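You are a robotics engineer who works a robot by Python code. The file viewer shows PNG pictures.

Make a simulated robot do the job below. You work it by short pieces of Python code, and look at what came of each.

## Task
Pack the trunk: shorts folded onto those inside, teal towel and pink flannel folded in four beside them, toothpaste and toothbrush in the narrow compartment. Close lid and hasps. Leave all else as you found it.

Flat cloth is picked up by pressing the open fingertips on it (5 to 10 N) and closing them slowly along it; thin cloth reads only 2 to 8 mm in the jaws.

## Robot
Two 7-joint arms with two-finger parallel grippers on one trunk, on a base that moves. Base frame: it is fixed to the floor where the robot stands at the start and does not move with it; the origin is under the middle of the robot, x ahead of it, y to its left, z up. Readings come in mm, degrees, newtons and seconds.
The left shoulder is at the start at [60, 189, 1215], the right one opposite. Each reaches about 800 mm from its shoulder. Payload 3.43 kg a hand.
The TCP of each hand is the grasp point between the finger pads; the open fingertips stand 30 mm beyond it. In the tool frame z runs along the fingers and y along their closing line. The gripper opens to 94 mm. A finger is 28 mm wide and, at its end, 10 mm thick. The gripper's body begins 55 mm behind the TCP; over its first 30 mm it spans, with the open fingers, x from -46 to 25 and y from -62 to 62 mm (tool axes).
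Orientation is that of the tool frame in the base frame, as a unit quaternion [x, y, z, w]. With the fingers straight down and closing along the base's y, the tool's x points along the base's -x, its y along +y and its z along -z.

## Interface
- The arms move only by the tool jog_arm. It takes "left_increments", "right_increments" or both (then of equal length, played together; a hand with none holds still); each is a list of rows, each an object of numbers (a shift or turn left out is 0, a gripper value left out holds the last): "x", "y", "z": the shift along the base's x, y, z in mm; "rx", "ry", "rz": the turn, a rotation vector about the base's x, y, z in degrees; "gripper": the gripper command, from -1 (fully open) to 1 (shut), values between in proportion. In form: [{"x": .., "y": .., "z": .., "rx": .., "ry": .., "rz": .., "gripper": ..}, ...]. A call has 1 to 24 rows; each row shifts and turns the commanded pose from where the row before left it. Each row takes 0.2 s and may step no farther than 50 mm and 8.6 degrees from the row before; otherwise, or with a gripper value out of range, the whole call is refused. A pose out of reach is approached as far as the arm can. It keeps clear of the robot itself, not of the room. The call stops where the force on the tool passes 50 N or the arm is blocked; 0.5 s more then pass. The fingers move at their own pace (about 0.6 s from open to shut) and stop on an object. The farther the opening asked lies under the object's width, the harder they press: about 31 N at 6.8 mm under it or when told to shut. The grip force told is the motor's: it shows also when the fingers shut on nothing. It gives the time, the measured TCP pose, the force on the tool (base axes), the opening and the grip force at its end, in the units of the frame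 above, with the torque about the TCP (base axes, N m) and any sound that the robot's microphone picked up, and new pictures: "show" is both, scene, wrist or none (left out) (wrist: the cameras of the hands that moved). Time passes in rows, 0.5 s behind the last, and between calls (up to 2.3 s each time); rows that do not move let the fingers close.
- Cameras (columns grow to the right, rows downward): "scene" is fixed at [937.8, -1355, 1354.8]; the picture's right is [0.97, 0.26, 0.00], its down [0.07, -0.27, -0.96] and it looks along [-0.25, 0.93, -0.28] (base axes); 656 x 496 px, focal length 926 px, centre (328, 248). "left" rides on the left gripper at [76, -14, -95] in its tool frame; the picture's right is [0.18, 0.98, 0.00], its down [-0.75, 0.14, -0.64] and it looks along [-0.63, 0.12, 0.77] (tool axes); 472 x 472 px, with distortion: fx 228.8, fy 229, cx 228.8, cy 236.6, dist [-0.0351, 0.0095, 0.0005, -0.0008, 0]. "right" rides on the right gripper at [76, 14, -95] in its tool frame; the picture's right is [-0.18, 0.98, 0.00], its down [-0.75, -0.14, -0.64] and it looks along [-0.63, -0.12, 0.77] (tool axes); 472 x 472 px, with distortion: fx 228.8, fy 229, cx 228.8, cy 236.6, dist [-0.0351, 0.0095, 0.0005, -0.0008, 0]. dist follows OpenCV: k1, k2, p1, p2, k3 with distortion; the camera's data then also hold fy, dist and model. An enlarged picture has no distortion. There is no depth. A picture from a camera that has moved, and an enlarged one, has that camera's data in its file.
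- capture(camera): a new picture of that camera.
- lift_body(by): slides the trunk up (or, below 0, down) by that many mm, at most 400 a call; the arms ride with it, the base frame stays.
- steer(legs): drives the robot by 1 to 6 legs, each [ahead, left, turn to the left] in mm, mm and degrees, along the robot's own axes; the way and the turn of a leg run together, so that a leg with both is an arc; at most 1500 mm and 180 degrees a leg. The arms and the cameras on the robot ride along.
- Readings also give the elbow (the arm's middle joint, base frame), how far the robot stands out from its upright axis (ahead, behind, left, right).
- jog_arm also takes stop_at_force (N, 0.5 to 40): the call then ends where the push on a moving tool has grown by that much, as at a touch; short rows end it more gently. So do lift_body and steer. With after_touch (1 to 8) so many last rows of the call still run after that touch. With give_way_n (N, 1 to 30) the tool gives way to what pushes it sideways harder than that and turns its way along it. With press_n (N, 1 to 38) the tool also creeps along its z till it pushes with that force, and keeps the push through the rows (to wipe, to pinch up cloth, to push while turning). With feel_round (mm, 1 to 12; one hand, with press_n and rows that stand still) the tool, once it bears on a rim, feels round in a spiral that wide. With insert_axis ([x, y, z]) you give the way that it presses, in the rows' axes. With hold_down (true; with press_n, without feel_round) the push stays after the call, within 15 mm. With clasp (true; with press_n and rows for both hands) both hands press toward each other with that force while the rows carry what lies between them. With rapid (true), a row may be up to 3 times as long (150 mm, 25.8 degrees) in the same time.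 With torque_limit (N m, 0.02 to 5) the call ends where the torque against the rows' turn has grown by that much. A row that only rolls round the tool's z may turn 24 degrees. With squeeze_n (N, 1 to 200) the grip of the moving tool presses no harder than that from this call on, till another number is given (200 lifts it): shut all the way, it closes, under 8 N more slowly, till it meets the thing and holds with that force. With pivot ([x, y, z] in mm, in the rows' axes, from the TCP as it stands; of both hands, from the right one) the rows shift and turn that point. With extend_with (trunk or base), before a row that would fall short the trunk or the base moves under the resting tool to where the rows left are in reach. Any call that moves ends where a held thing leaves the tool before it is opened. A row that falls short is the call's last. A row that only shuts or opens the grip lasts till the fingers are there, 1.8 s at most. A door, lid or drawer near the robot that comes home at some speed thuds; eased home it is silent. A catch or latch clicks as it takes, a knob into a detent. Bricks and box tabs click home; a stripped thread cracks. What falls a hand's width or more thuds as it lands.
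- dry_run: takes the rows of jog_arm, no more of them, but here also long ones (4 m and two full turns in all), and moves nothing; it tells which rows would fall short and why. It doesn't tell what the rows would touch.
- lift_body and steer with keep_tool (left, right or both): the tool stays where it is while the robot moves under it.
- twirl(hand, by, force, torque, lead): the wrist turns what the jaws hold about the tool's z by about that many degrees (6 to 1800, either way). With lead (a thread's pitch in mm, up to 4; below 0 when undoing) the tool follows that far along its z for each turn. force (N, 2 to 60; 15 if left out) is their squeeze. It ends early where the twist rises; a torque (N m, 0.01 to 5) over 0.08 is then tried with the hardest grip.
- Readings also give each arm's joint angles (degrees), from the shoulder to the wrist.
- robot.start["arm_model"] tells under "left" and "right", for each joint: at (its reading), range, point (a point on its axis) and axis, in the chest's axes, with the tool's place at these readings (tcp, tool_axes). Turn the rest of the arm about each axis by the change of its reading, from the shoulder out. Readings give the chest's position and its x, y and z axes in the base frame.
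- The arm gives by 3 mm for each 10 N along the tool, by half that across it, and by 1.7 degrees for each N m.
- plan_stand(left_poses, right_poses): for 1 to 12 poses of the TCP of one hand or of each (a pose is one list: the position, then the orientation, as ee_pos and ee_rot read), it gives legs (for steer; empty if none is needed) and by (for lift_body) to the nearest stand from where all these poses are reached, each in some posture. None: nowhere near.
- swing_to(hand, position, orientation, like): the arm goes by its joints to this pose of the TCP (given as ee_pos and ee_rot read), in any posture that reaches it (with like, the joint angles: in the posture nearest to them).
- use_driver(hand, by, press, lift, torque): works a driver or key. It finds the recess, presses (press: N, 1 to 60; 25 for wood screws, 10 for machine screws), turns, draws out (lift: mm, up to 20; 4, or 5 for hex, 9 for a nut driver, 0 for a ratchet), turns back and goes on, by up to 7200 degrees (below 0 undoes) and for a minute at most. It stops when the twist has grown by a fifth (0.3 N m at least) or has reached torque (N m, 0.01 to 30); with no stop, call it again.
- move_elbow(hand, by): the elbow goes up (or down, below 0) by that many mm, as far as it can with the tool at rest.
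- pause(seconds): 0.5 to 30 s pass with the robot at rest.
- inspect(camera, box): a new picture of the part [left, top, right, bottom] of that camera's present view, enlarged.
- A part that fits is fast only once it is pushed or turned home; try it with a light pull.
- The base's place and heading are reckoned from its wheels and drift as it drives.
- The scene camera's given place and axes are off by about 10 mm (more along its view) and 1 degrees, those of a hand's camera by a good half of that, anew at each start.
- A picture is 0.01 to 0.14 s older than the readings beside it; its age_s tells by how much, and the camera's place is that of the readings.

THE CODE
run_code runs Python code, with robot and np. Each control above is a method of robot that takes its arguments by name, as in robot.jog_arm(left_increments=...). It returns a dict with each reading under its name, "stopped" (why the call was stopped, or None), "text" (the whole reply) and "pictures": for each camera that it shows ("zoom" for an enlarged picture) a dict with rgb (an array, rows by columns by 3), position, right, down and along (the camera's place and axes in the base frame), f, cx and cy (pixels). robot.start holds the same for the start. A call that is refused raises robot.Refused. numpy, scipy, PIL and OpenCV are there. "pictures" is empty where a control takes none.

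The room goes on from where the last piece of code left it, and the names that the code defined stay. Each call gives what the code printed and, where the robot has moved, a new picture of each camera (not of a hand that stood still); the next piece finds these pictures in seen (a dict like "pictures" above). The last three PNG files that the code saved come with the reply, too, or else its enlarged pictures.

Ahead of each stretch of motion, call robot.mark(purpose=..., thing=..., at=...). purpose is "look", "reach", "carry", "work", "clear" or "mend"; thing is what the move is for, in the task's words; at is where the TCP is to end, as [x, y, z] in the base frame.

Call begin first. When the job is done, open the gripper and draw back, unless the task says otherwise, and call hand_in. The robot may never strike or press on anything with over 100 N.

Request:
begin()

```text
The code runs in /workdir/runs/start0.
t: 0.0
left_ee_pos: [399.5, 502.1, 941.6]
left_ee_rot: [0.002, 1.0, -0.002, -0.001]
left_contact_force: [0.0, 0.0, 0.0]
left_moment: [0.0, 0.0, 0.0]
left_finger_gap: 94.1
left_gripper_force: 0.1
left_joint angles: [42.8, 45.3, 25.3, 73.6, 0.1, 36.0, -43.1]
left_elbow: [261.1, 375.1, 1347.0]
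right_ee_pos: [328.5, -111.6, 936.7]
right_ee_rot: [0.003, 1.0, -0.001, -0.003]
right_contact_force: [0.0, 0.0, 0.0]
right_moment: [0.0, 0.0, 0.0]
right_finger_gap: 94.1
right_gripper_force: 0.1
right_joint angles: [-15.9, 25.6, 33.9, 116.0, 0.1, 4.8, 16.0]
right_elbow: [274.0, -128.0, 1408.9]
trunk travel left (down, up): [-787.0, 203.0]
robot x, y, heading: [0.8, -0.7, -0.1]
stands out: [450.0, 230.0, 570.0, 270.0]
chest position: [1.9, 1.7, 1215.0]
chest axes: [[1.0, 0.0, -0.0016], [0.0, 1.0, -0.0013], [0.0016, 0.0013, 1.0]]
at 0 s; pictures: scene, right, left
```

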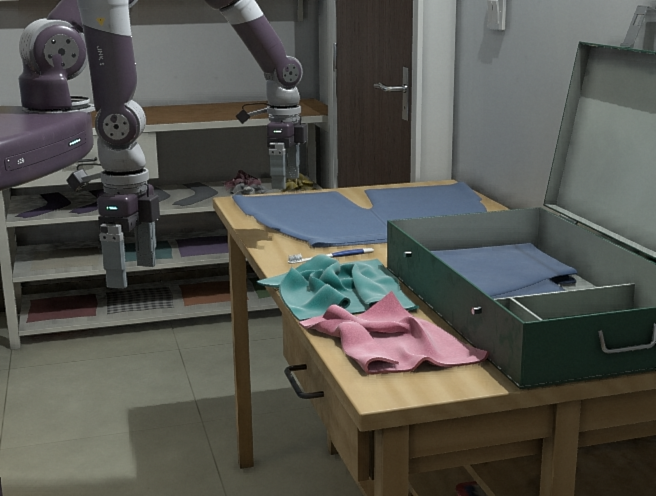

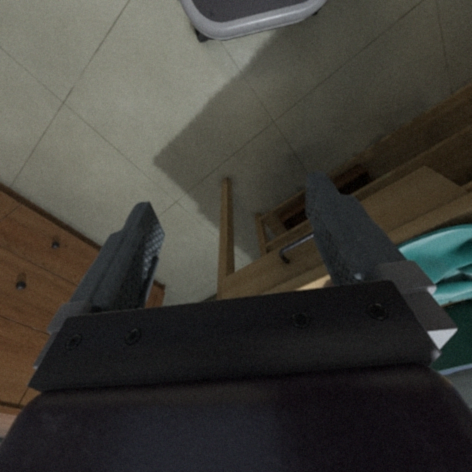

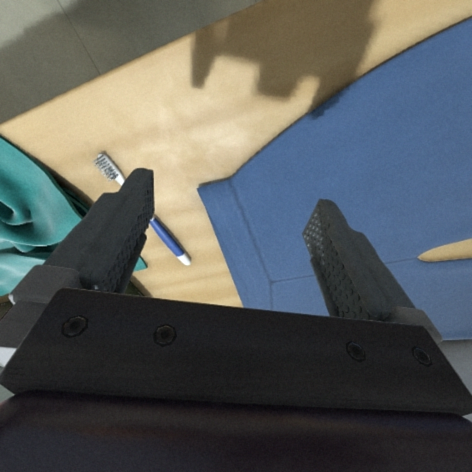

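```python
import cv2, json
from PIL import Image
print(robot.start.keys())
for k,v in robot.start['pictures'].items():
    print(k,{a:b for a,b in v.items() if a!='rgb'})
print(robot.start['arm_model'])
def zoom(cam,box,name):
    r=robot.inspect(camera=cam,box=box)
    p=r['pictures']['zoom']
    Image.fromarray(p['rgb']).save(name)
    return p
z1=zoom('scene',[200,160,440,340],'z1.png')
z2=zoom('scene',[380,180,656,400],'z2.png')
z3=zoom('scene',[250,240,510,420],'z3.png')
print({a:b for a,b in z1.items() if a!='rgb'}, z1['rgb'].shape)
```

```text
dict_keys(['stopped', 'text', 't', 'left_ee_pos', 'left_ee_rot', 'left_contact_force', 'left_moment', 'left_finger_gap', 'left_gripper_force', 'left_joint angles', 'left_elbow', 'right_ee_pos', 'right_ee_rot', 'right_contact_force', 'right_moment', 'right_finger_gap', 'right_gripper_force', 'right_joint angles', 'right_elbow', 'trunk travel left (down, up)', 'robot x, y, heading', 'stands out', 'chest position', 'chest axes', 'pictures', 'arm_model'])
scene {'position': array([  937.8, -1355. ,  1354.8]), 'right': array([0.9666, 0.2561, 0.    ]), 'down': array([ 0.0713, -0.2692, -0.9604]), 'along': array([-0.246 ,  0.9284, -0.2785]), 'f': 925.5, 'cx': 328.0, 'cy': 248.0, 'age_s': 0.1}
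right {'position': array([ 253.9,  -97.5, 1032.8]), 'right': array([ 0.188 ,  0.9822, -0.0031]), 'down': array([ 0.7573, -0.1428,  0.6373]), 'along': array([ 0.6255, -0.1222, -0.7706]), 'f': 228.8, 'cx': 228.8, 'cy': 236.6, 'fy': 229.0, 'dist': array([-0.0351,  0.0095,  0.0005, -0.0008,  0.    ]), 'model': 'radial', 'age_s': 0.104}
left {'position': array([ 324.4,  489.4, 1037. ]), 'right': array([-0.1807,  0.9835, -0.003 ]), 'down': array([0.756 , 0.1408, 0.6392]), 'along': array([ 0.6291,  0.1132, -0.7691]), 'f': 228.8, 'cx': 228.8, 'cy': 236.6, 'fy': 229.0, 'dist': array([-0.0351,  0.0095,  0.0005, -0.0008,  0.    ]), 'model': 'radial', 'age_s': 0.102}
{'left': {'at': [42.75, 45.31, 25.27, 73.59, 0.12, 35.98, -43.08], 'range': [[-129.0, 129.0], [-18.0, 155.0], [-26.0, 95.0], [2.0, 147.0], [-164.0, 164.0], [-115.0, 55.0], [-172.0, 172.0]], 'point': [[58.3, 187.4, -99.3], [58.1, 187.3, 0.7], [140.8, 263.8, 112.6], [259.2, 373.2, 133.0], [317.1, 426.8, 83.3], [396.4, 500.0, -65.6], [396.5, 499.9, -135.6]], 'axis': [[-0.0016, -0.0013, 1.0], [-0.6788, 0.7343, -0.0001], [-0.6788, 0.7343, -0.0001], [-0.6788, 0.7343, -0.0001], [-0.4312, -0.3984, 0.8095], [-0.68, 0.7332, -0.0014], [-0.0005, 0.0014, 1.0]], 'slides': [False, False, False, False, False, False, False], 'tcp': [396.5, 499.7, -270.6], 'tool_axes': [[-1.0, 0.004, -0.0005], [0.004, 1.0, -0.0014], [0.0005, -0.0014, -1.0]]}, 'right': {'at': [-15.89, 25.57, 33.89, 115.99, 0.15, 4.83, 16.0], 'range': [[-129.0, 129.0], [-18.0, 155.0], [-26.0, 95.0], [2.0, 147.0], [-164.0, 164.0], [-115.0, 55.0], [-172.0, 172.0]], 'point': [[58.3, -190.2, -99.7], [58.1, -190.4, 0.3], [123.8, -171.8, 143.6], [272.2, -129.6, 194.7], [312.1, -118.2, 111.2], [326.5, -113.9, -72.1], [326.2, -113.9, -142.1]], 'axis': [[0.0016, 0.0013, -1.0], [-0.2737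, 0.9618, 0.0008], [-0.2737, 0.9618, 0.0008], [-0.2737, 0.9618, 0.0008], [0.0779, 0.023, -0.9967], [-0.2712, 0.9625, 0.001], [-0.0032, 0.0001, -1.0]], 'slides': [False, False, False, False, False, False, False], 'tcp': [325.8, -113.9, -277.1], 'tool_axes': [[-1.0, 0.0045, 0.0032], [0.0045, 1.0, 0.0001], [-0.0032, 0.0001, -1.0]]}}
{'position': array([  937.8, -1355. ,  1354.8]), 'right': array([0.9666, 0.2561, 0.    ]), 'down': array([ 0.0713, -0.2692, -0.9604]), 'along': array([-0.246 ,  0.9284, -0.2785]), 'f': 2529.8, 'cx': 349.9, 'cy': 242.5, 'age_s': 0.1} (496, 656, 3)
at 0 s; pictures: z1.png, z2.png, z3.png
```

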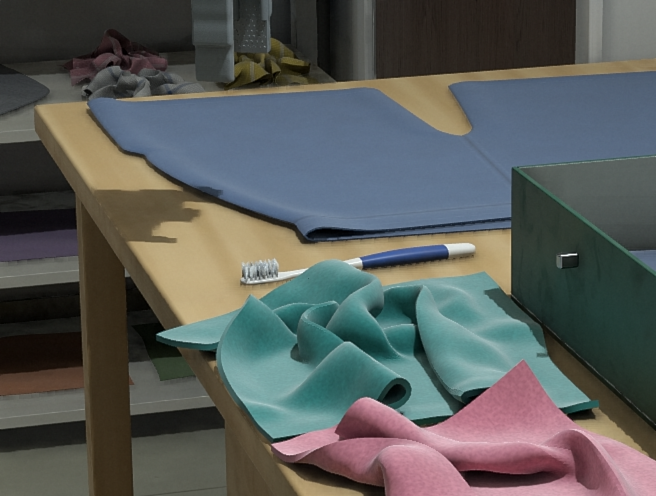

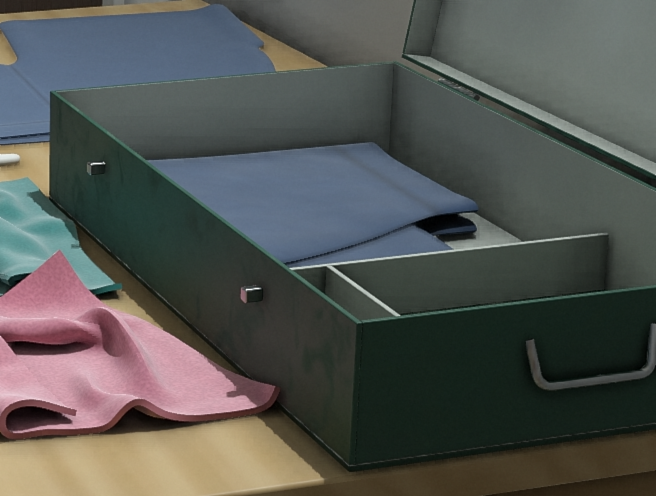

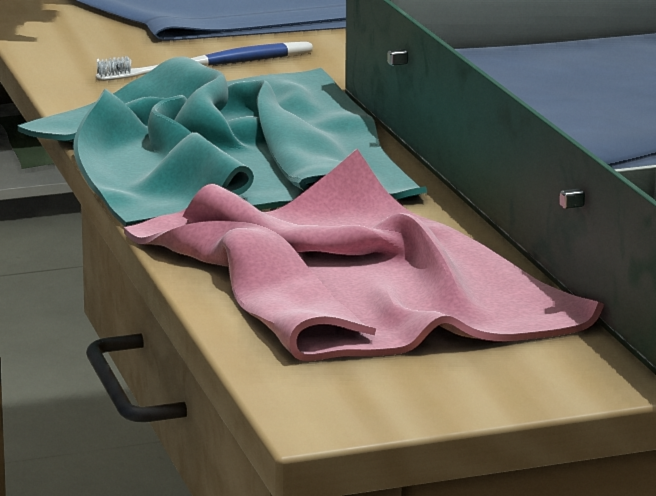

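```python
from scipy.spatial.transform import Rotation as Rot
def ray(p,u,v):
    if 'dist' in p and p.get('dist') is not None:
        K=np.array([[p['f'],0,p['cx']],[0,p['fy'],p['cy']],[0,0,1.]])
        x,y=cv2.undistortPoints(np.array([[[u,v]]],float),K,np.array(p['dist'],float))[0,0]
    else:
        x=(u-p['cx'])/p['f']; y=(v-p['cy'])/p['f']
    d=np.array(p['along'])+x*np.array(p['right'])+y*np.array(p['down'])
    return np.array(p['position'],float), d/np.linalg.norm(d)
def onz(p,u,v,z):
    o,d=ray(p,u,v); return o+d*(z-o[2])/d[2]
def proj(p,P):
    P=np.atleast_2d(np.array(P,float))-p['position']
    c=np.stack([P@p['right'],P@p['down'],P@p['along']],1)
    if 'dist' in p and p.get('dist') is not None:
        K=np.array([[p['f'],0,p['cx']],[0,p['fy'],p['cy']],[0,0,1.]])
        return cv2.projectPoints(c,np.zeros(3),np.zeros(3),K,np.array(p['dist'],float))[0][:,0]
    return np.stack([p['cx']+p['f']*c[:,0]/c[:,2],p['cy']+p['f']*c[:,1]/c[:,2]],1)
def tri(*obs):
    A=np.zeros((3,3));b=np.zeros(3);rs=[]
    for p,u,v in obs:
        o,d=ray(p,u,v);M=np.eye(3)-np.outer(d,d);A+=M;b+=M@o;rs.append((o,M))
    X=np.linalg.solve(A,b)
    return X,[round(float(np.linalg.norm(M@(X-o))),1) for o,M in rs]
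np.set_printoptions(precision=1,suppress=True)
S0=robot.start['pictures']['scene'];L0=robot.start['pictures']['left'];R0=robot.start['pictures']['right']
print(tri((z1,474,249),(L0,189,264)))
print(tri((z1,244,280),(L0,98,157)))
print(tri((z1,303,238),(L0,197,187)))
print(tri((z1,455,135),(L0,418,258)))
z4=zoom('scene',[440,0,656,220],'z1.png')
z5=zoom('scene',[200,330,656,496],'z2.png')
z6=zoom('scene',[0,80,340,350],'z3.png')
```

```text
(array([556.9, 474. , 813.8]), [7.0, 7.0])
(array([415.7, 369. , 808.2]), [16.2, 16.2])
(array([429.2, 471.3, 815.3]), [14.1, 14.1])
(array([476.6, 758.7, 831.3]), [5.7, 5.7])
at 0 s; pictures: z1.png, z2.png, z3.png
```

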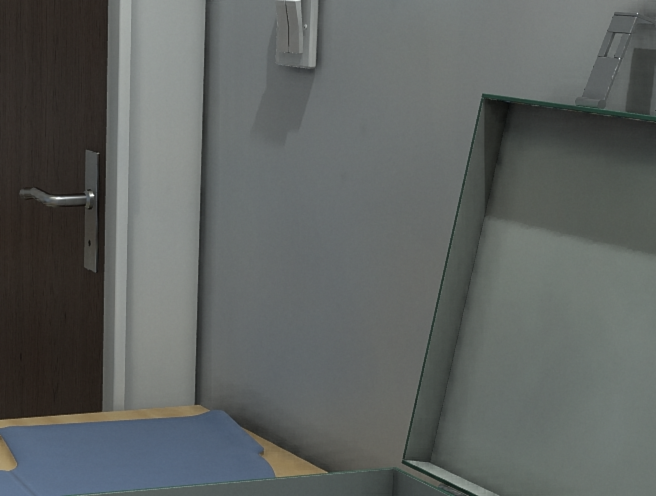

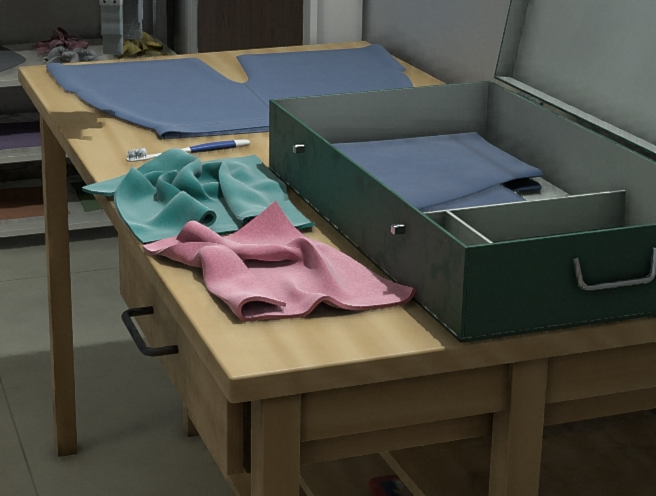

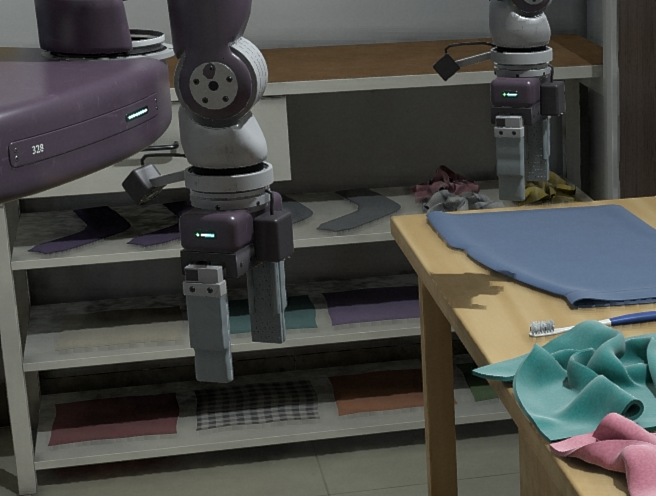

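```python
def toolpts(pos,rot,pts):
    return np.array(pos)+Rot.from_quat(rot).apply(np.array(pts,float))
def draw(p,P,name,col=(255,0,0),img=None):
    im=(p['rgb'] if img is None else img).copy()
    for u,v in proj(p,P):
        cv2.drawMarker(im,(int(round(u)),int(round(v))),col,cv2.MARKER_CROSS,7,1)
    if name: Image.fromarray(im).save(name)
    return im
tips=[[sx*14,sy*(47+t),30] for sx in(-1,1) for sy in(-1,1) for t in (0,10)]
st=robot.start
za=robot.inspect(camera='scene',box=[70,205,190,295])['pictures']['zoom']
zb=robot.inspect(camera='scene',box=[230,115,350,205])['pictures']['zoom']
PR=toolpts(st['right_ee_pos'],st['right_ee_rot'],tips);PL=toolpts(st['left_ee_pos'],st['left_ee_rot'],tips)
draw(za,PR,'z1.png');draw(zb,PL,'z2.png')
print(np.c_[PR,proj(za,PR)]);print(np.c_[PL,proj(zb,PL)])
Image.fromarray(cv2.resize(L0['rgb'],None,fx=2,fy=2,interpolation=cv2.INTER_CUBIC)).save('z3.png')
```

```text
[[ 342.  -158.7  906.7  423.7  478.1]
 [ 342.  -168.7  906.7  407.4  489.6]
 [ 342.6  -64.7  906.5  567.   377.4]
 [ 342.7  -54.7  906.5  581.3  367.4]
 [ 314.  -158.6  906.9  330.2  468.9]
 [ 314.  -168.6  906.9  313.4  480.2]
 [ 314.6  -64.6  906.7  478.4  369.2]
 [ 314.7  -54.6  906.7  493.1  359.3]]
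[[413.3 454.9 911.8 421.8 469.6]
 [413.2 444.9 911.8 414.4 475.3]
 [413.6 548.9 911.4 487.9 418.4]
 [413.7 558.9 911.3 494.6 413.2]
 [385.3 455.  911.8 351.7 465.1]
 [385.2 445.  911.9 344.  470.8]
 [385.6 549.  911.4 420.6 414.3]
 [385.7 559.  911.4 427.6 409.1]]
at 0 s; pictures: z1.png, z2.png, z3.png
```

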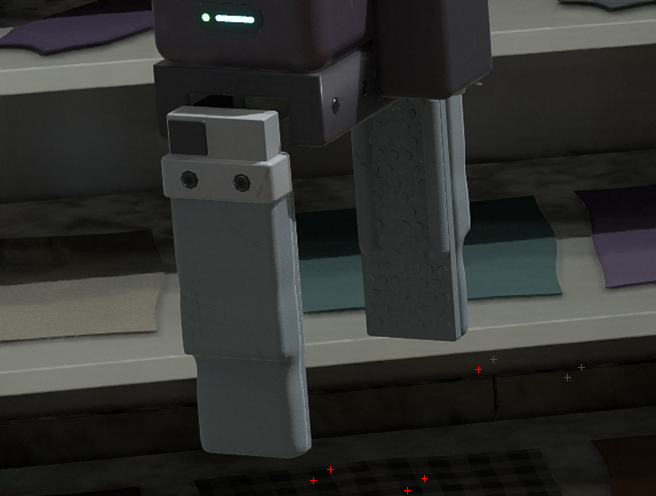

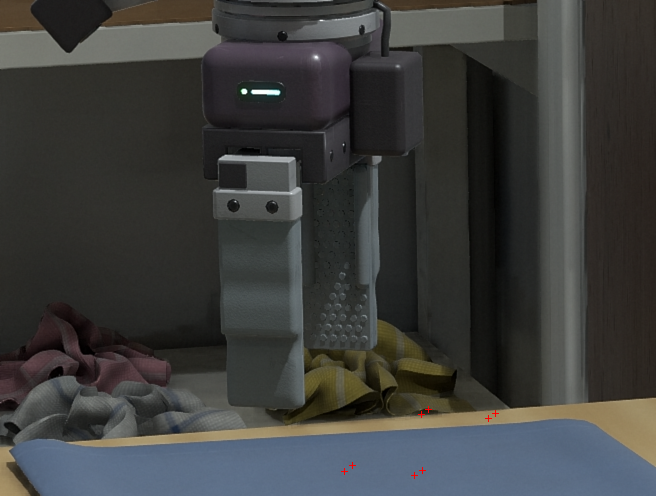

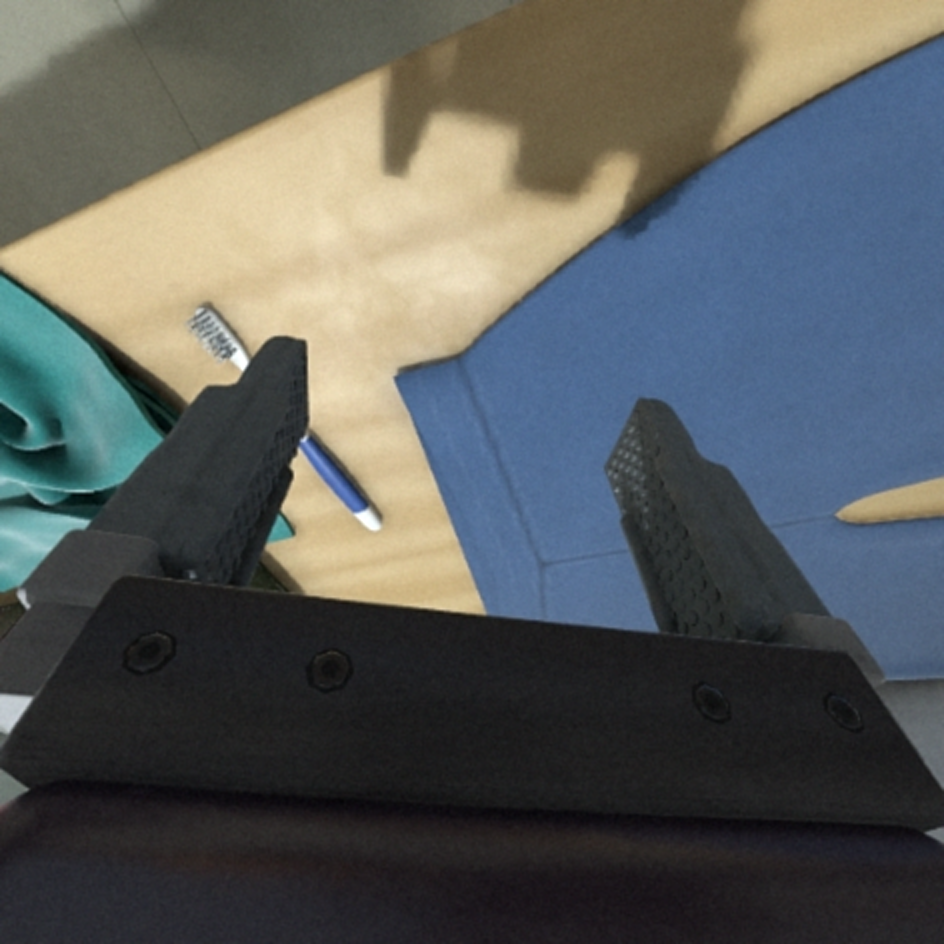

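```python
zl=robot.inspect(camera='left',box=[110,120,370,330])['pictures']['zoom']
zr=robot.inspect(camera='right',box=[110,120,370,330])['pictures']['zoom']
print({a:b for a,b in zl.items() if a!='rgb'},zl['rgb'].shape)
def up(im,k=2): return cv2.resize(im,None,fx=k,fy=k,interpolation=cv2.INTER_CUBIC)
def gam(im,g=0.6): return (255*(im/255.)**g).astype(np.uint8)
Image.fromarray(up(draw(zl,PL,None,img=gam(zl['rgb'])))).save('z1.png')
Image.fromarray(up(draw(zr,PR,None,img=gam(zr['rgb'])))).save('z2.png')
print(np.c_[tips,proj(zl,PL)*2,proj(zr,PR)*2])
```

```text
{'position': array([ 324.4,  489.4, 1037. ]), 'right': array([-0.2,  1. , -0. ]), 'down': array([0.8, 0.1, 0.6]), 'along': array([ 0.6,  0.1, -0.8]), 'f': 407.7, 'cx': 214.8, 'cy': 257.4, 'age_s': 0.102} (472, 472, 3)
[[-14.  -47.   30.  157.  417.3 209.2 490. ]
 [-14.  -57.   30.  100.3 408.7 161.  497.2]
 [-14.   47.   30.  648.4 492.  699.4 416.3]
 [-14.   57.   30.  696.7 499.4 755.9 407.8]
 [ 14.  -47.   30.  152.4 272.4 152.5 365.7]
 [ 14.  -57.   30.   88.  261.2  98.8 374.9]
 [ 14.   47.   30.  705.3 367.8 704.1 271.6]
 [ 14.   57.   30.  759.1 377.1 768.3 260.7]]
at 0 s; pictures: z1.png, z2.png
```

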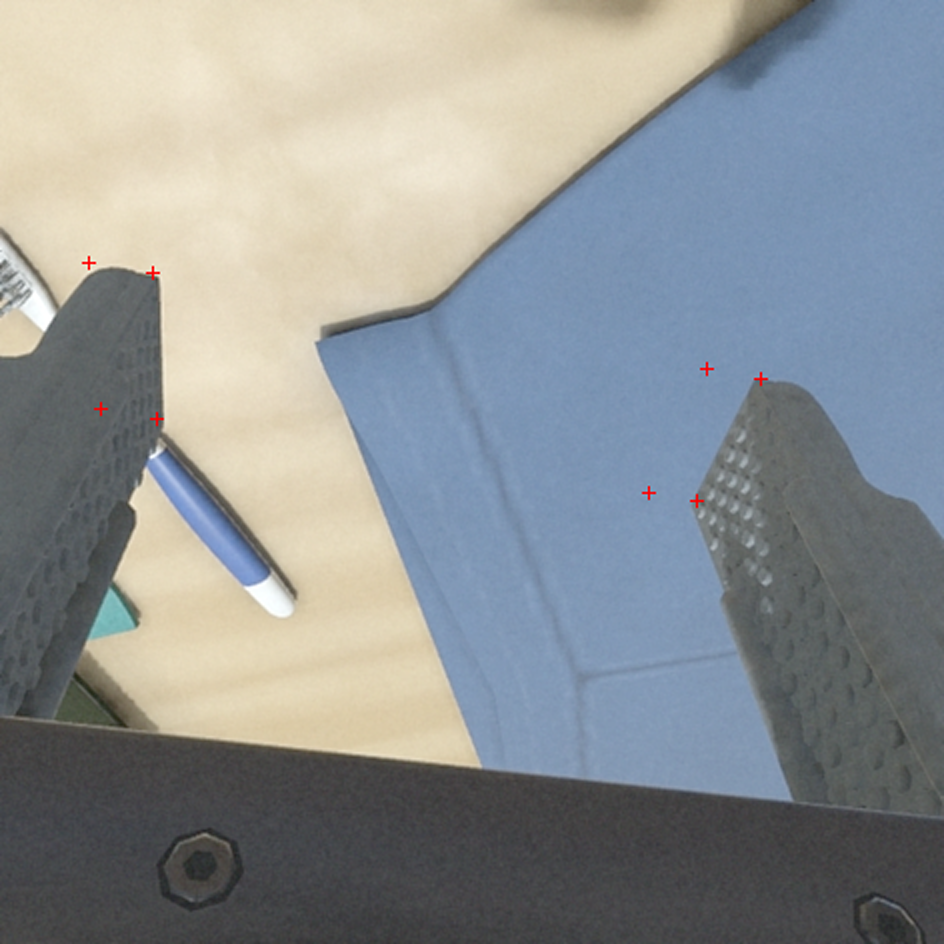

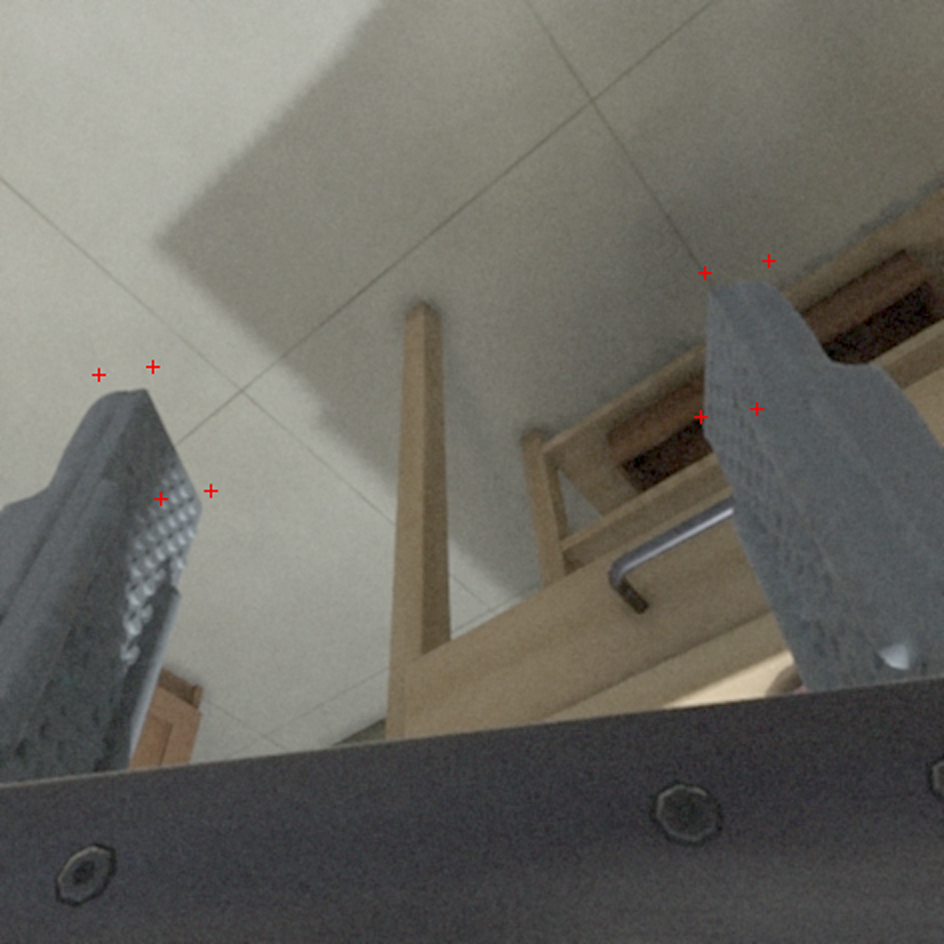

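```python
def Z(cam,box): return robot.inspect(camera=cam,box=box)['pictures']['zoom']
def save(p,name,k=1,g=1):
    im=p['rgb'] if isinstance(p,dict) else p
    if g!=1: im=gam(im,g)
    Image.fromarray(up(im,k) if k!=1 else im).save(name)
zc=Z('scene',[280,200,400,290]); zd=Z('left',[60,120,220,280]); ze=Z('left',[312,170,472,330])
save(zc,'z1.png',2);save(zd,'z2.png',2);save(ze,'z3.png',2)
```

```text
at 0 s; pictures: z1.png, z2.png, z3.png
```

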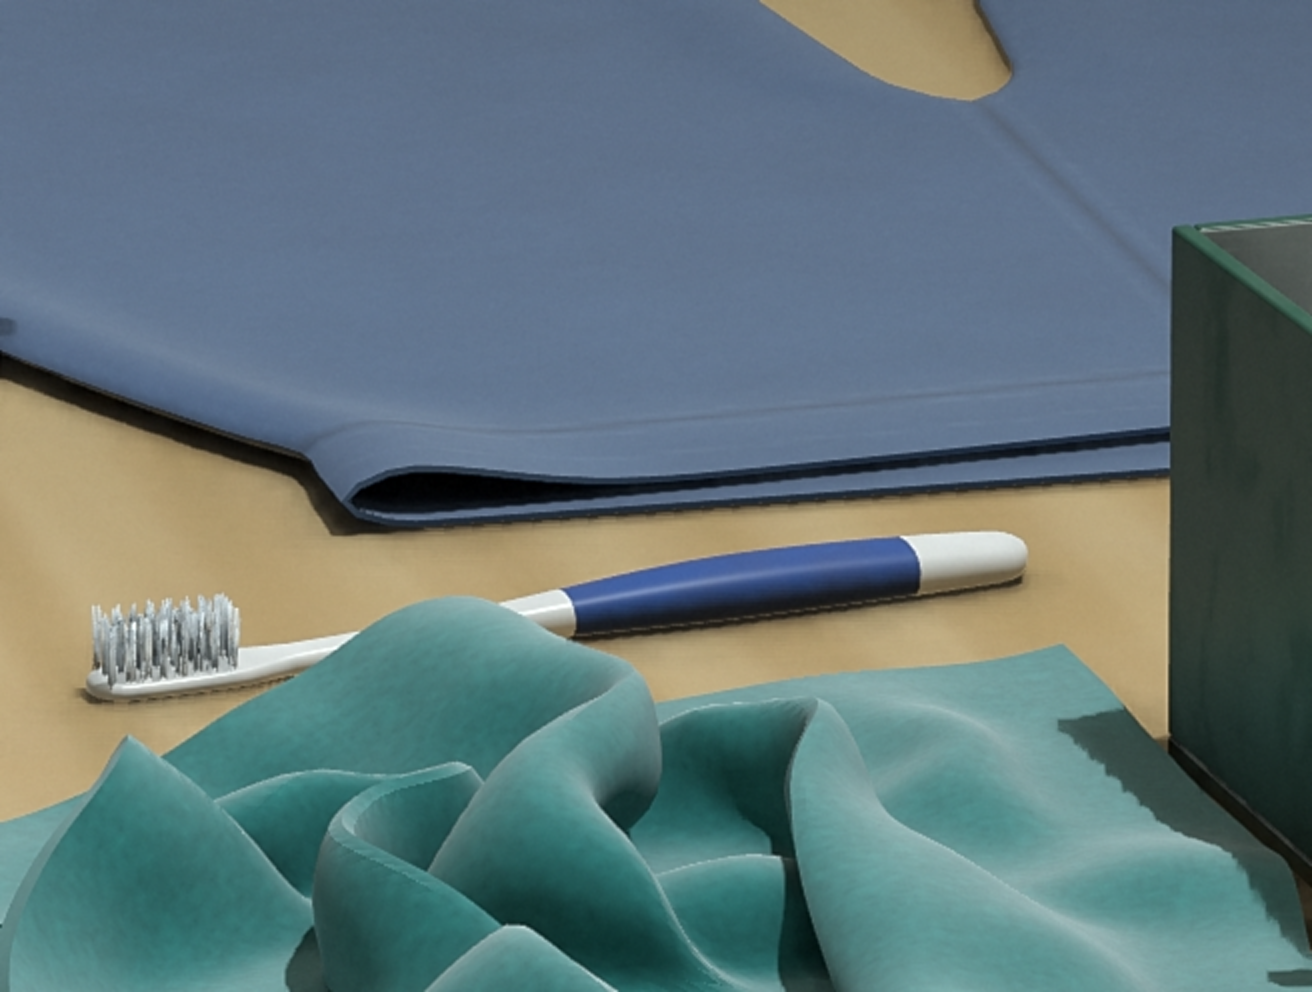

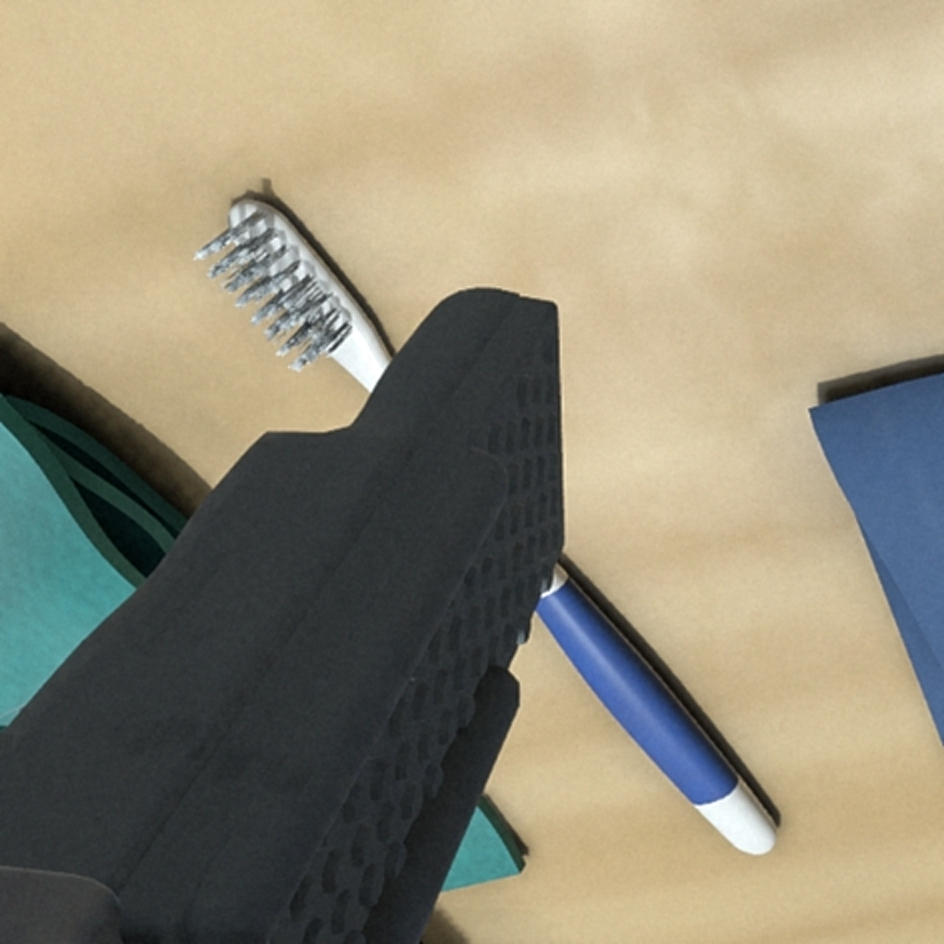

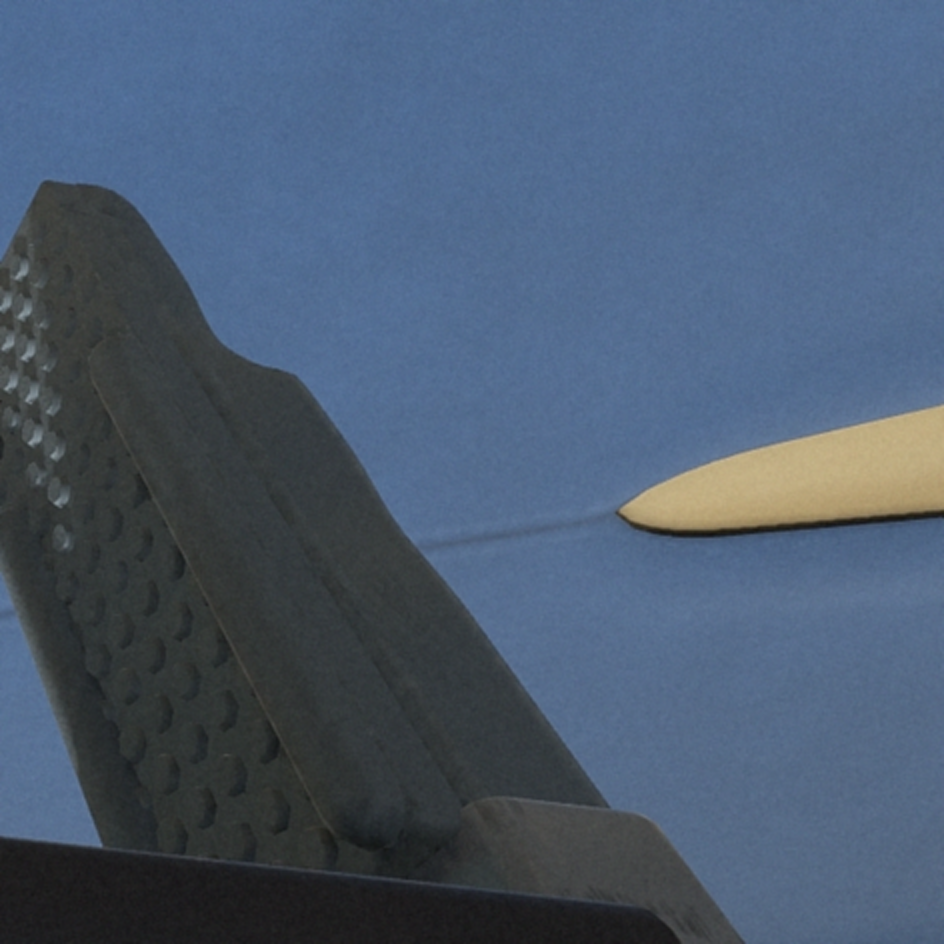

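```python
from scipy.optimize import least_squares
CAL={'scene':np.zeros(6),'left':np.zeros(6),'right':np.zeros(6)}
def camof(p):
    if 'cam' in p: return p['cam']
    return 'scene' if abs(p['position'][1]+1355)<1 else None
def cor(p,cal=None):
    c=(cal or CAL)[p['cam']]
    Rm=np.stack([p['right'],p['down'],p['along']],1).astype(float)
    U,_,Vt=np.linalg.svd(Rm);Rm=U@Vt
    q=dict(p);q['position']=np.array(p['position'],float)+Rm@c[:3]
    R2=Rm@Rot.from_rotvec(np.radians(c[3:])).as_matrix()
    q['right'],q['down'],q['along']=R2.T
    return q
def Z(cam,box):
    p=robot.inspect(camera=cam,box=box)['pictures']['zoom'];p['cam']=cam;return p
def C(cam):
    p=robot.capture(camera=cam)['pictures'][cam];p['cam']=cam;return p
for p in (S0,z1,z2,z3,z4,z5,z6,za,zb,zc): p['cam']='scene'
for p in (L0,zl,zd,ze): p['cam']='left'
for p in (R0,zr): p['cam']='right'
tR=lambda a: toolpts(st['right_ee_pos'],st['right_ee_rot'],a)
tL=lambda a: toolpts(st['left_ee_pos'],st['left_ee_rot'],a)
KN=[] # (pic,u,v,XYZ,sigma_mm)
for (u,v),a in [((201,454),[14,-57,30]),((300,460),[-14,-57,30]),((311,450),[-14,-47,30]),((367,334),[14,47,30]),((455,340),[-14,47,30])]:
    KN.append((za,u,v,tR(a),4))
for (u,v),a in [((228,405),[14,-57,30]),((297,410),[-14,-57,30]),((304,405),[-14,-47,30]),((371,351),[-14,47,30]),((378,347),[-14,57,30])]:
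    KN.append((zb,u,v,tL(a),4))
for (u,v),a in [((160,277),[14,-47,30]),((163,425),[-14,-47,30]),((756,378),[14,47,30]),((694,505),[-14,47,30])]:
    KN.append((zl,u/2,v/2,tL(a),0.6))
for (u,v),a in [((147,389),[14,-47,30]),((202,511),[-14,-47,30]),((709,286),[14,47,30]),((704,434),[-14,47,30])]:
    KN.append((zr,u/2,v/2,tR(a),0.6))
PT={ 'tb_end':([(zc,1027/2,553/2),(zd,768/2,848/2)],6),
 'tb_b1':([(zc,910/2,555/2),(zd,718/2,797/2)],9),
 'tb_b0':([(zc,570/2,603/2),(zd,553/2,589/2)],8),
 'tb_head':([(zc,87/2,682/2),(zd,238/2,202/2)],4),
 'teal_c':([(zc,1062/2,645/2),(zd,521/2,871/2)],4),
 'sh_c':([(zc,343/2,500/2),(zd,810/2,409/2)],7),
 'crotch':([(zc,975/2,101/2),(ze,617/2,513/2)],6),
}
def resid_ray(p,u,v,X,cal):
    q=cor(p,cal);o,d=ray(q,u,v);e=X-o;e=e-d*(e@d)
    return np.array([e@q['right'],e@q['down']])
EXTRA=[]
def bundle():
    names=list(PT)
    X0=[tri(*[(cor(p),u,v) for p,u,v in PT[n][0]])[0] for n in names]
    x0=np.r_[CAL['scene'],CAL['left'],CAL['right'],780,np.ravel(X0)]
    def f(x):
        cal={'scene':x[:6],'left':x[6:12],'right':x[12:18]};T=x[18];X=x[19:].reshape(-1,3)
        r=[x[:6]/[10,10,20,1,1,1],x[6:12]/[6,6,8,.6,.6,.6],x[12:18]/[6,6,8,.6,.6,.6]]
        for p,u,v,K,s in KN: r.append(resid_ray(p,u,v,K,cal)/s)
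        for n,P in zip(names,X):
            for p,u,v in PT[n][0]: r.append(resid_ray(p,u,v,P,cal)/2.)
            if PT[n][1] is not None: r.append([(P[2]-T-PT[n][1])/2])
        for e in EXTRA: r.append(np.atleast_1d(e(cal,T,dict(zip(names,X)))))
        return np.concatenate(r)
    s=least_squares(f,x0,loss='soft_l1',f_scale=2)
    x=s.x
    CAL.update({'scene':x[:6],'left':x[6:12],'right':x[12:18]})
    print('cost',round(s.cost,1),{k:np.round(v,2).tolist() for k,v in CAL.items()},'T',round(x[18],1))
    return x[18],dict(zip(names,x[19:].reshape(-1,3))),s
def vert(p,a,b,s=0.003):
    def e(cal,T,X):
        q=cor(p,cal);n=np.cross(ray(q,*a)[1],ray(q,*b)[1]);return n[2]/np.linalg.norm(n)/s
    return e
EXTRA+= [vert(zc,(1172/2,232/2),(1169/2,738/2),0.006),vert(z2,(360,322),(352,468),0.012),vert(S0,(229,240),(239,466),0.006)]
T,XP,s=bundle()
for k,v in XP.items(): print(k,v)
print(np.round(s.fun,1))
```

```text
cost 9.3 {'scene': [0.1, -5.02, 7.87, -0.88, 1.21, 1.16], 'left': [-4.26, -3.84, 10.46, -0.31, -0.23, 0.11], 'right': [0.21, -3.52, 3.22, 0.13, -0.02, 0.36]} T 779.2
tb_end [595.  471.  784.8]
tb_b1 [575.1 457.3 787.7]
tb_b0 [517.5 418.  786.6]
tb_head [439.6 362.9 783.4]
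teal_c [614.1 406.6 785.6]
sh_c [460.9 470.8 787. ]
crotch [518.9 811.8 783.8]
[ 0.  -0.5  0.4 -0.9  1.2  1.2 -0.7 -0.6  1.3 -0.5 -0.4  0.2  0.  -0.6
  0.4  0.2 -0.   0.6 -0.1 -0.5 -0.3 -0.4  0.  -0.5 -0.2 -0.3 -0.  -0.2
  0.1  0.4  0.3  0.3  0.4  0.2  0.2  0.3  0.2  0.1  0.  -0.8  0.4  1.
  0.3 -0.9 -0.9  0.5 -0.6 -0.6  0.6  0.  -0.1  0.5  0.  -0.  -0.1 -0.1
 -0.   0.2 -0.2 -0.1 -0.2 -0.1  0.1 -0.3 -0.3 -0.1 -0.   0.3 -0.3  0.2
  0.  -0.  -0.2  0.1  0.1  0.9  0.3 -0.2  1.2  0.2  0.3  0.1 -0.2  0.4
 -0.3 -0.6 -0.2  0.3 -0.7  0.1  0.2  0.4]
at 0 s; pictures: none, as the robot has not moved
```

```python
def G(p,u,v,z): return onz(cor(p),u,v,z)
c_fl=G(z1,34,107,T); c_fr=G(z3,277,461,T); c_bl=G(z4,201,405,T)
print('front left',c_fl,'front right',c_fr,'back left',c_bl)
d=c_fl-c_fr;print(np.linalg.norm(d),np.degrees(np.arctan2(d[1],d[0]))-90)
d=c_bl-c_fl;print(np.linalg.norm(d),np.degrees(np.arctan2(d[1],d[0])))
print('edge from left cam',G(L0,0,123,T),G(L0,258,0,T))
tfl=G(zc,1169/2,738/2,T);tfr=G(z2,352,470,T)
print('trunk bottom',tfl,tfr,np.linalg.norm(tfl-tfr))
d=tfl-tfr;print(np.degrees(np.arctan2(d[1],d[0]))-90)
def hgt(p,u,v,P):
    o,d=ray(cor(p),u,v);t=((P[:2]-o[:2])@d[:2])/(d[:2]@d[:2]);return o+t*d
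print(hgt(zc,1172/2,228/2,tfl),hgt(z2,360,322,tfr))
H=hgt(z2,360,322,tfr)[2]
print('back left top',G(z2,394,63,H))
```

```text
front left [ 96.7 855.9 779.2] front right [ 710.7 -247.1  779.2] back left [ 688.7 1182.1  779.2]
1262.3947701194277 29.105832949449066
675.9523803170615 28.855249866583186
edge from left cam [426.6 265.1 779.2] [296.3 501.7 779.2]
trunk bottom [638.4 381.2 779.2] [ 918.5 -122.8  779.2] 576.5710129851304
29.070324053424244
[638.4 381.2 875.4] [ 918.7 -122.7  878.9]
back left top [927.7 519.7 878.9]
at 0 s; pictures: none, as the robot has not moved
```

```python
TH=29.0
RT=Rot.from_euler('z',TH,degrees=True)
def B(*a):  # table -> base
    return RT.apply(np.array(a[0] if len(a)==1 else a,float))
def TB(P): return RT.inv().apply(np.array(P,float))
def GT(p,u,v,z): return TB(G(p,u,v,z))
def ortho(p,z,ur=(450,1200),vr=(-600,750),s=1.0,grid=50,name=None,g=1,marks=None):
    q=cor(p)
    us=np.arange(ur[1],ur[0],-1/s);vs=np.arange(vr[1],vr[0],-1/s)
    V,U=np.meshgrid(vs,us)
    P=B(np.stack([U.ravel(),V.ravel(),np.full(U.size,z)],1))-q['position']
    c=np.stack([P@q['right'],P@q['down'],P@q['along']],1)
    zz=np.maximum(c[:,2],1e-3);x=c[:,0]/zz;y=c[:,1]/zz
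    bad=(c[:,2]<1)|(x*x+y*y>4)
    if q.get('dist') is not None:
        k1,k2,p1,p2,k3=q['dist'];r2=x*x+y*y;f=1+k1*r2+k2*r2*r2
        x,y=x*f+2*p1*x*y+p2*(r2+2*x*x),y*f+p1*(r2+2*y*y)+2*p2*x*y
    mu=q['cx']+q['f']*x;mv=q['cy']+q.get('fy',q['f'])*y
    mu[bad]=-10
    im=cv2.remap(p['rgb'],mu.reshape(U.shape).astype(np.float32),mv.reshape(U.shape).astype(np.float32),cv2.INTER_CUBIC)
    if g!=1: im=gam(im,g)
    if grid:
        ov=im.copy()
        for u in range(int(np.ceil(ur[0]/grid))*grid,int(ur[1])+1,grid):
            r=int(round((ur[1]-u)*s));cv2.line(ov,(0,r),(im.shape[1],r),(255,255,0),1)
        for v in range(int(np.ceil(vr[0]/grid))*grid,int(vr[1])+1,grid):
            cc=int(round((vr[1]-v)*s));cv2.line(ov,(cc,0),(cc,im.shape[0]),(255,255,0),1)
        im=cv2.addWeighted(im,.72,ov,.28,0)
        for u in range(int(np.ceil(ur[0]/grid))*grid,int(ur[1])+1,grid):
            cv2.putText(im,str(u),(1,int((ur[1]-u)*s)-2),cv2.FONT_HERSHEY_SIMPLEX,.38,(255,255,255),1,cv2.LINE_AA)
        for v in range(int(np.ceil(vr[0]/grid))*grid,int(vr[1])+1,grid):
            cv2.putText(im,str(v),(int((vr[1]-v)*s)+2,11),cv2.FONT_HERSHEY_SIMPLEX,.38,(255,255,255),1,cv2.LINE_AA)
    if marks is not None:
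        for m in marks: cv2.drawMarker(im,(int(round((vr[1]-m[1])*s)),int(round((ur[1]-m[0])*s))),(255,0,0),cv2.MARKER_CROSS,11,1)
    if name: Image.fromarray(im).save(name)
    return im
ortho(z5,T+5,name='z1.png')
ortho(L0,T+5,name='z2.png')
zt=Z('scene',[440,230,656,345]);save(zt,'z3.png',2,0.7)
```

```text
at 0 s; pictures: z1.png, z2.png, z3.png
```

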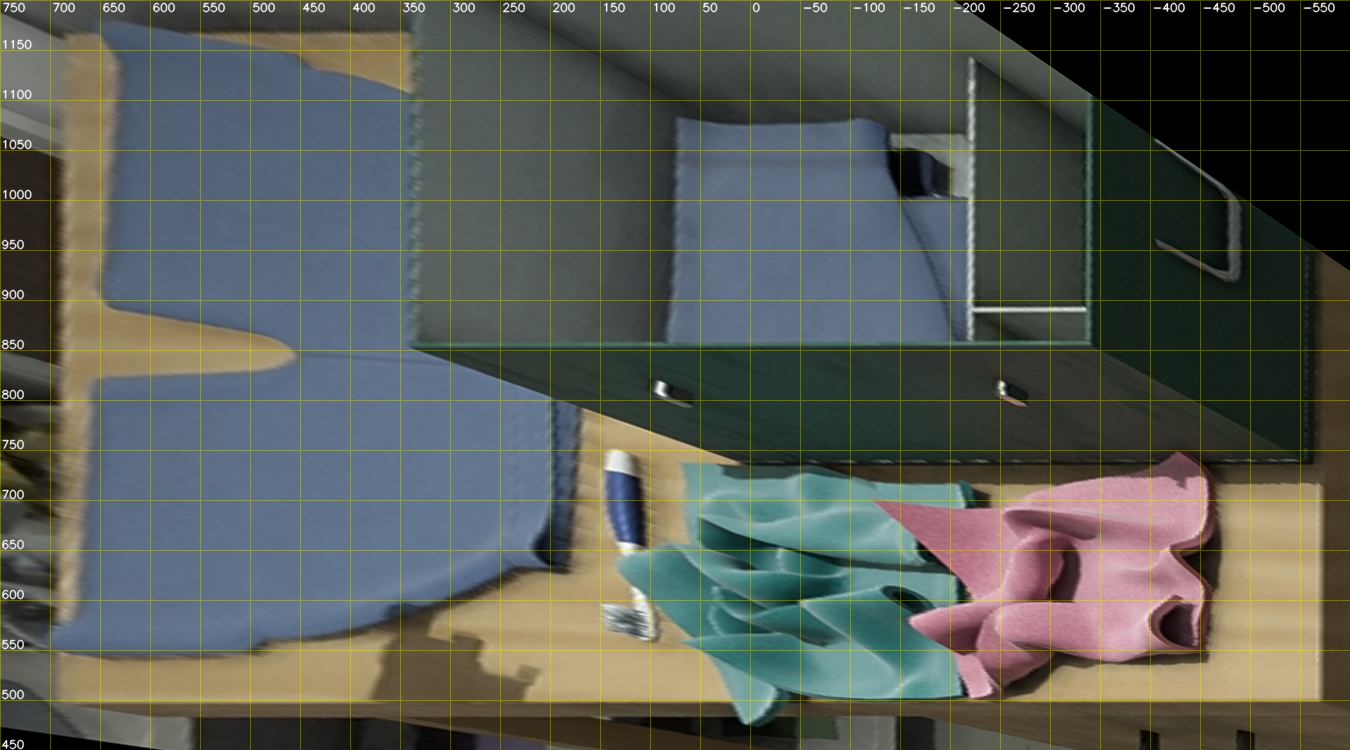

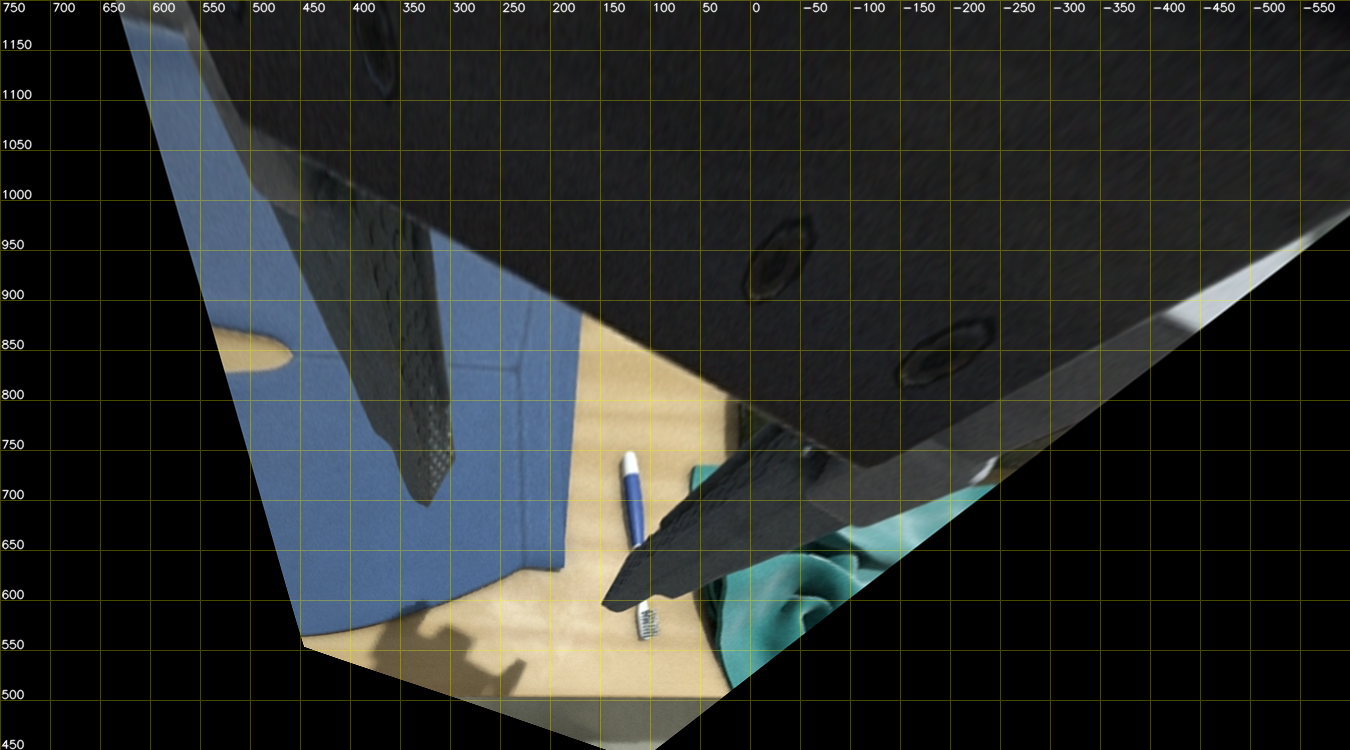

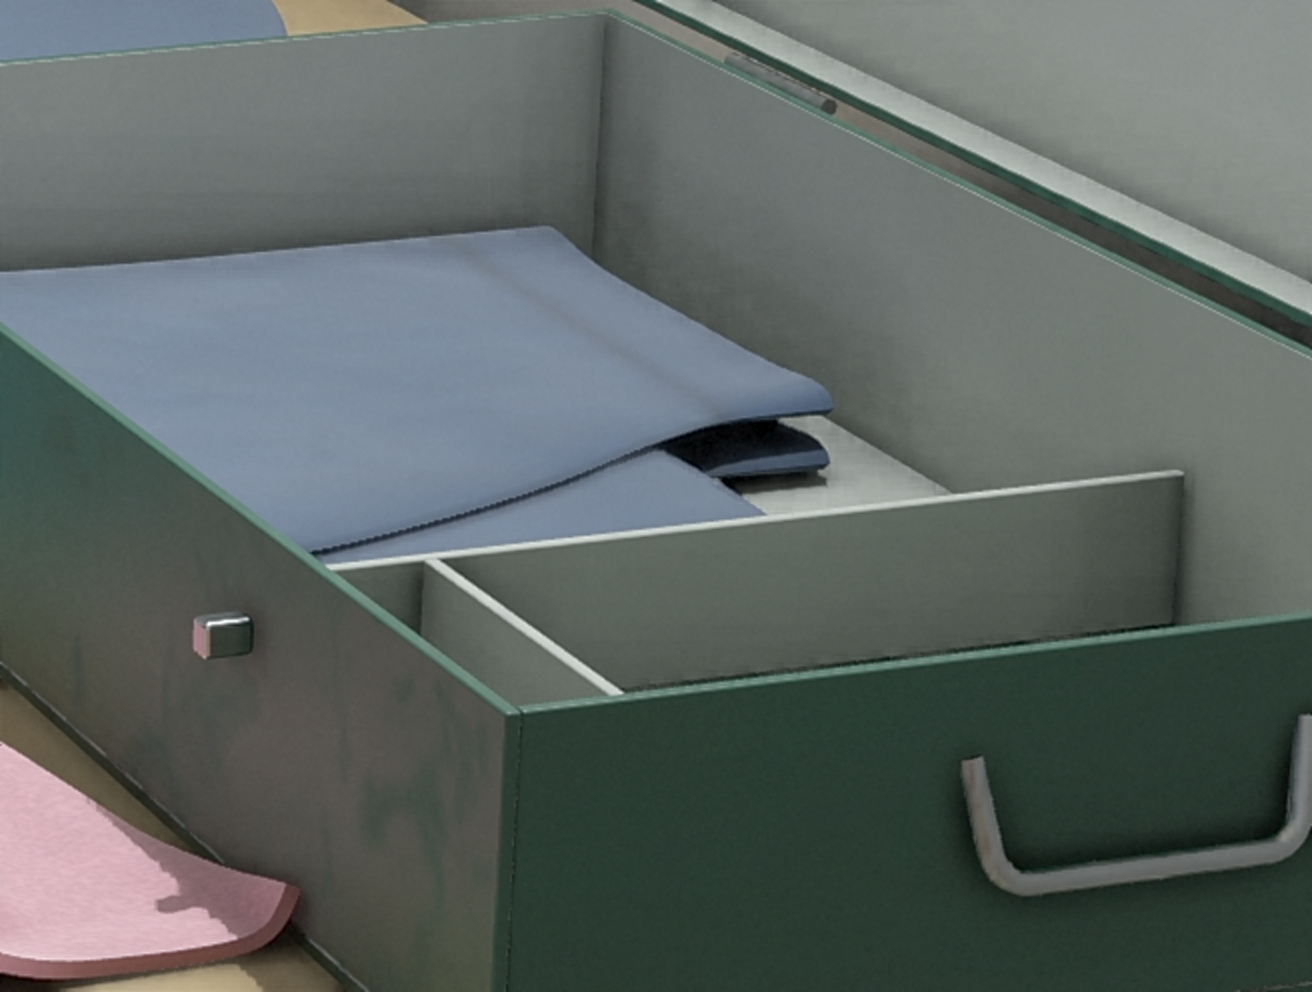

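```python
zf=Z('right',[160,0,350,110]);save(zf,'z1.png',2,0.7)
ortho(R0,0,ur=(-100,1200),vr=(-900,750),s=0.7,grid=100,name='z2.png',g=0.7)
ortho(S0,0,ur=(-100,1600),vr=(-300,2400),s=0.45,grid=100,name='z3.png',g=0.7)
for z in (300,600,780,1000):
    o,d=ray(cor(S0),0,300)
    pts=[]
    for vv in range(100,496,5):
        o,d=ray(cor(S0),0,vv);P=o+d*(0-o[1])/d[1];pts.append(P)
    pts=np.array(pts);print(z,pts[np.argmin(abs(pts[:,2]-z))])
```

```text
300 [-33.3   0.  407.4]
600 [ -8.3   0.  597.5]
780 [ 16.2   0.  784.2]
1000 [  44.8    0.  1001.7]
at 0 s; pictures: z1.png, z2.png, z3.png
```

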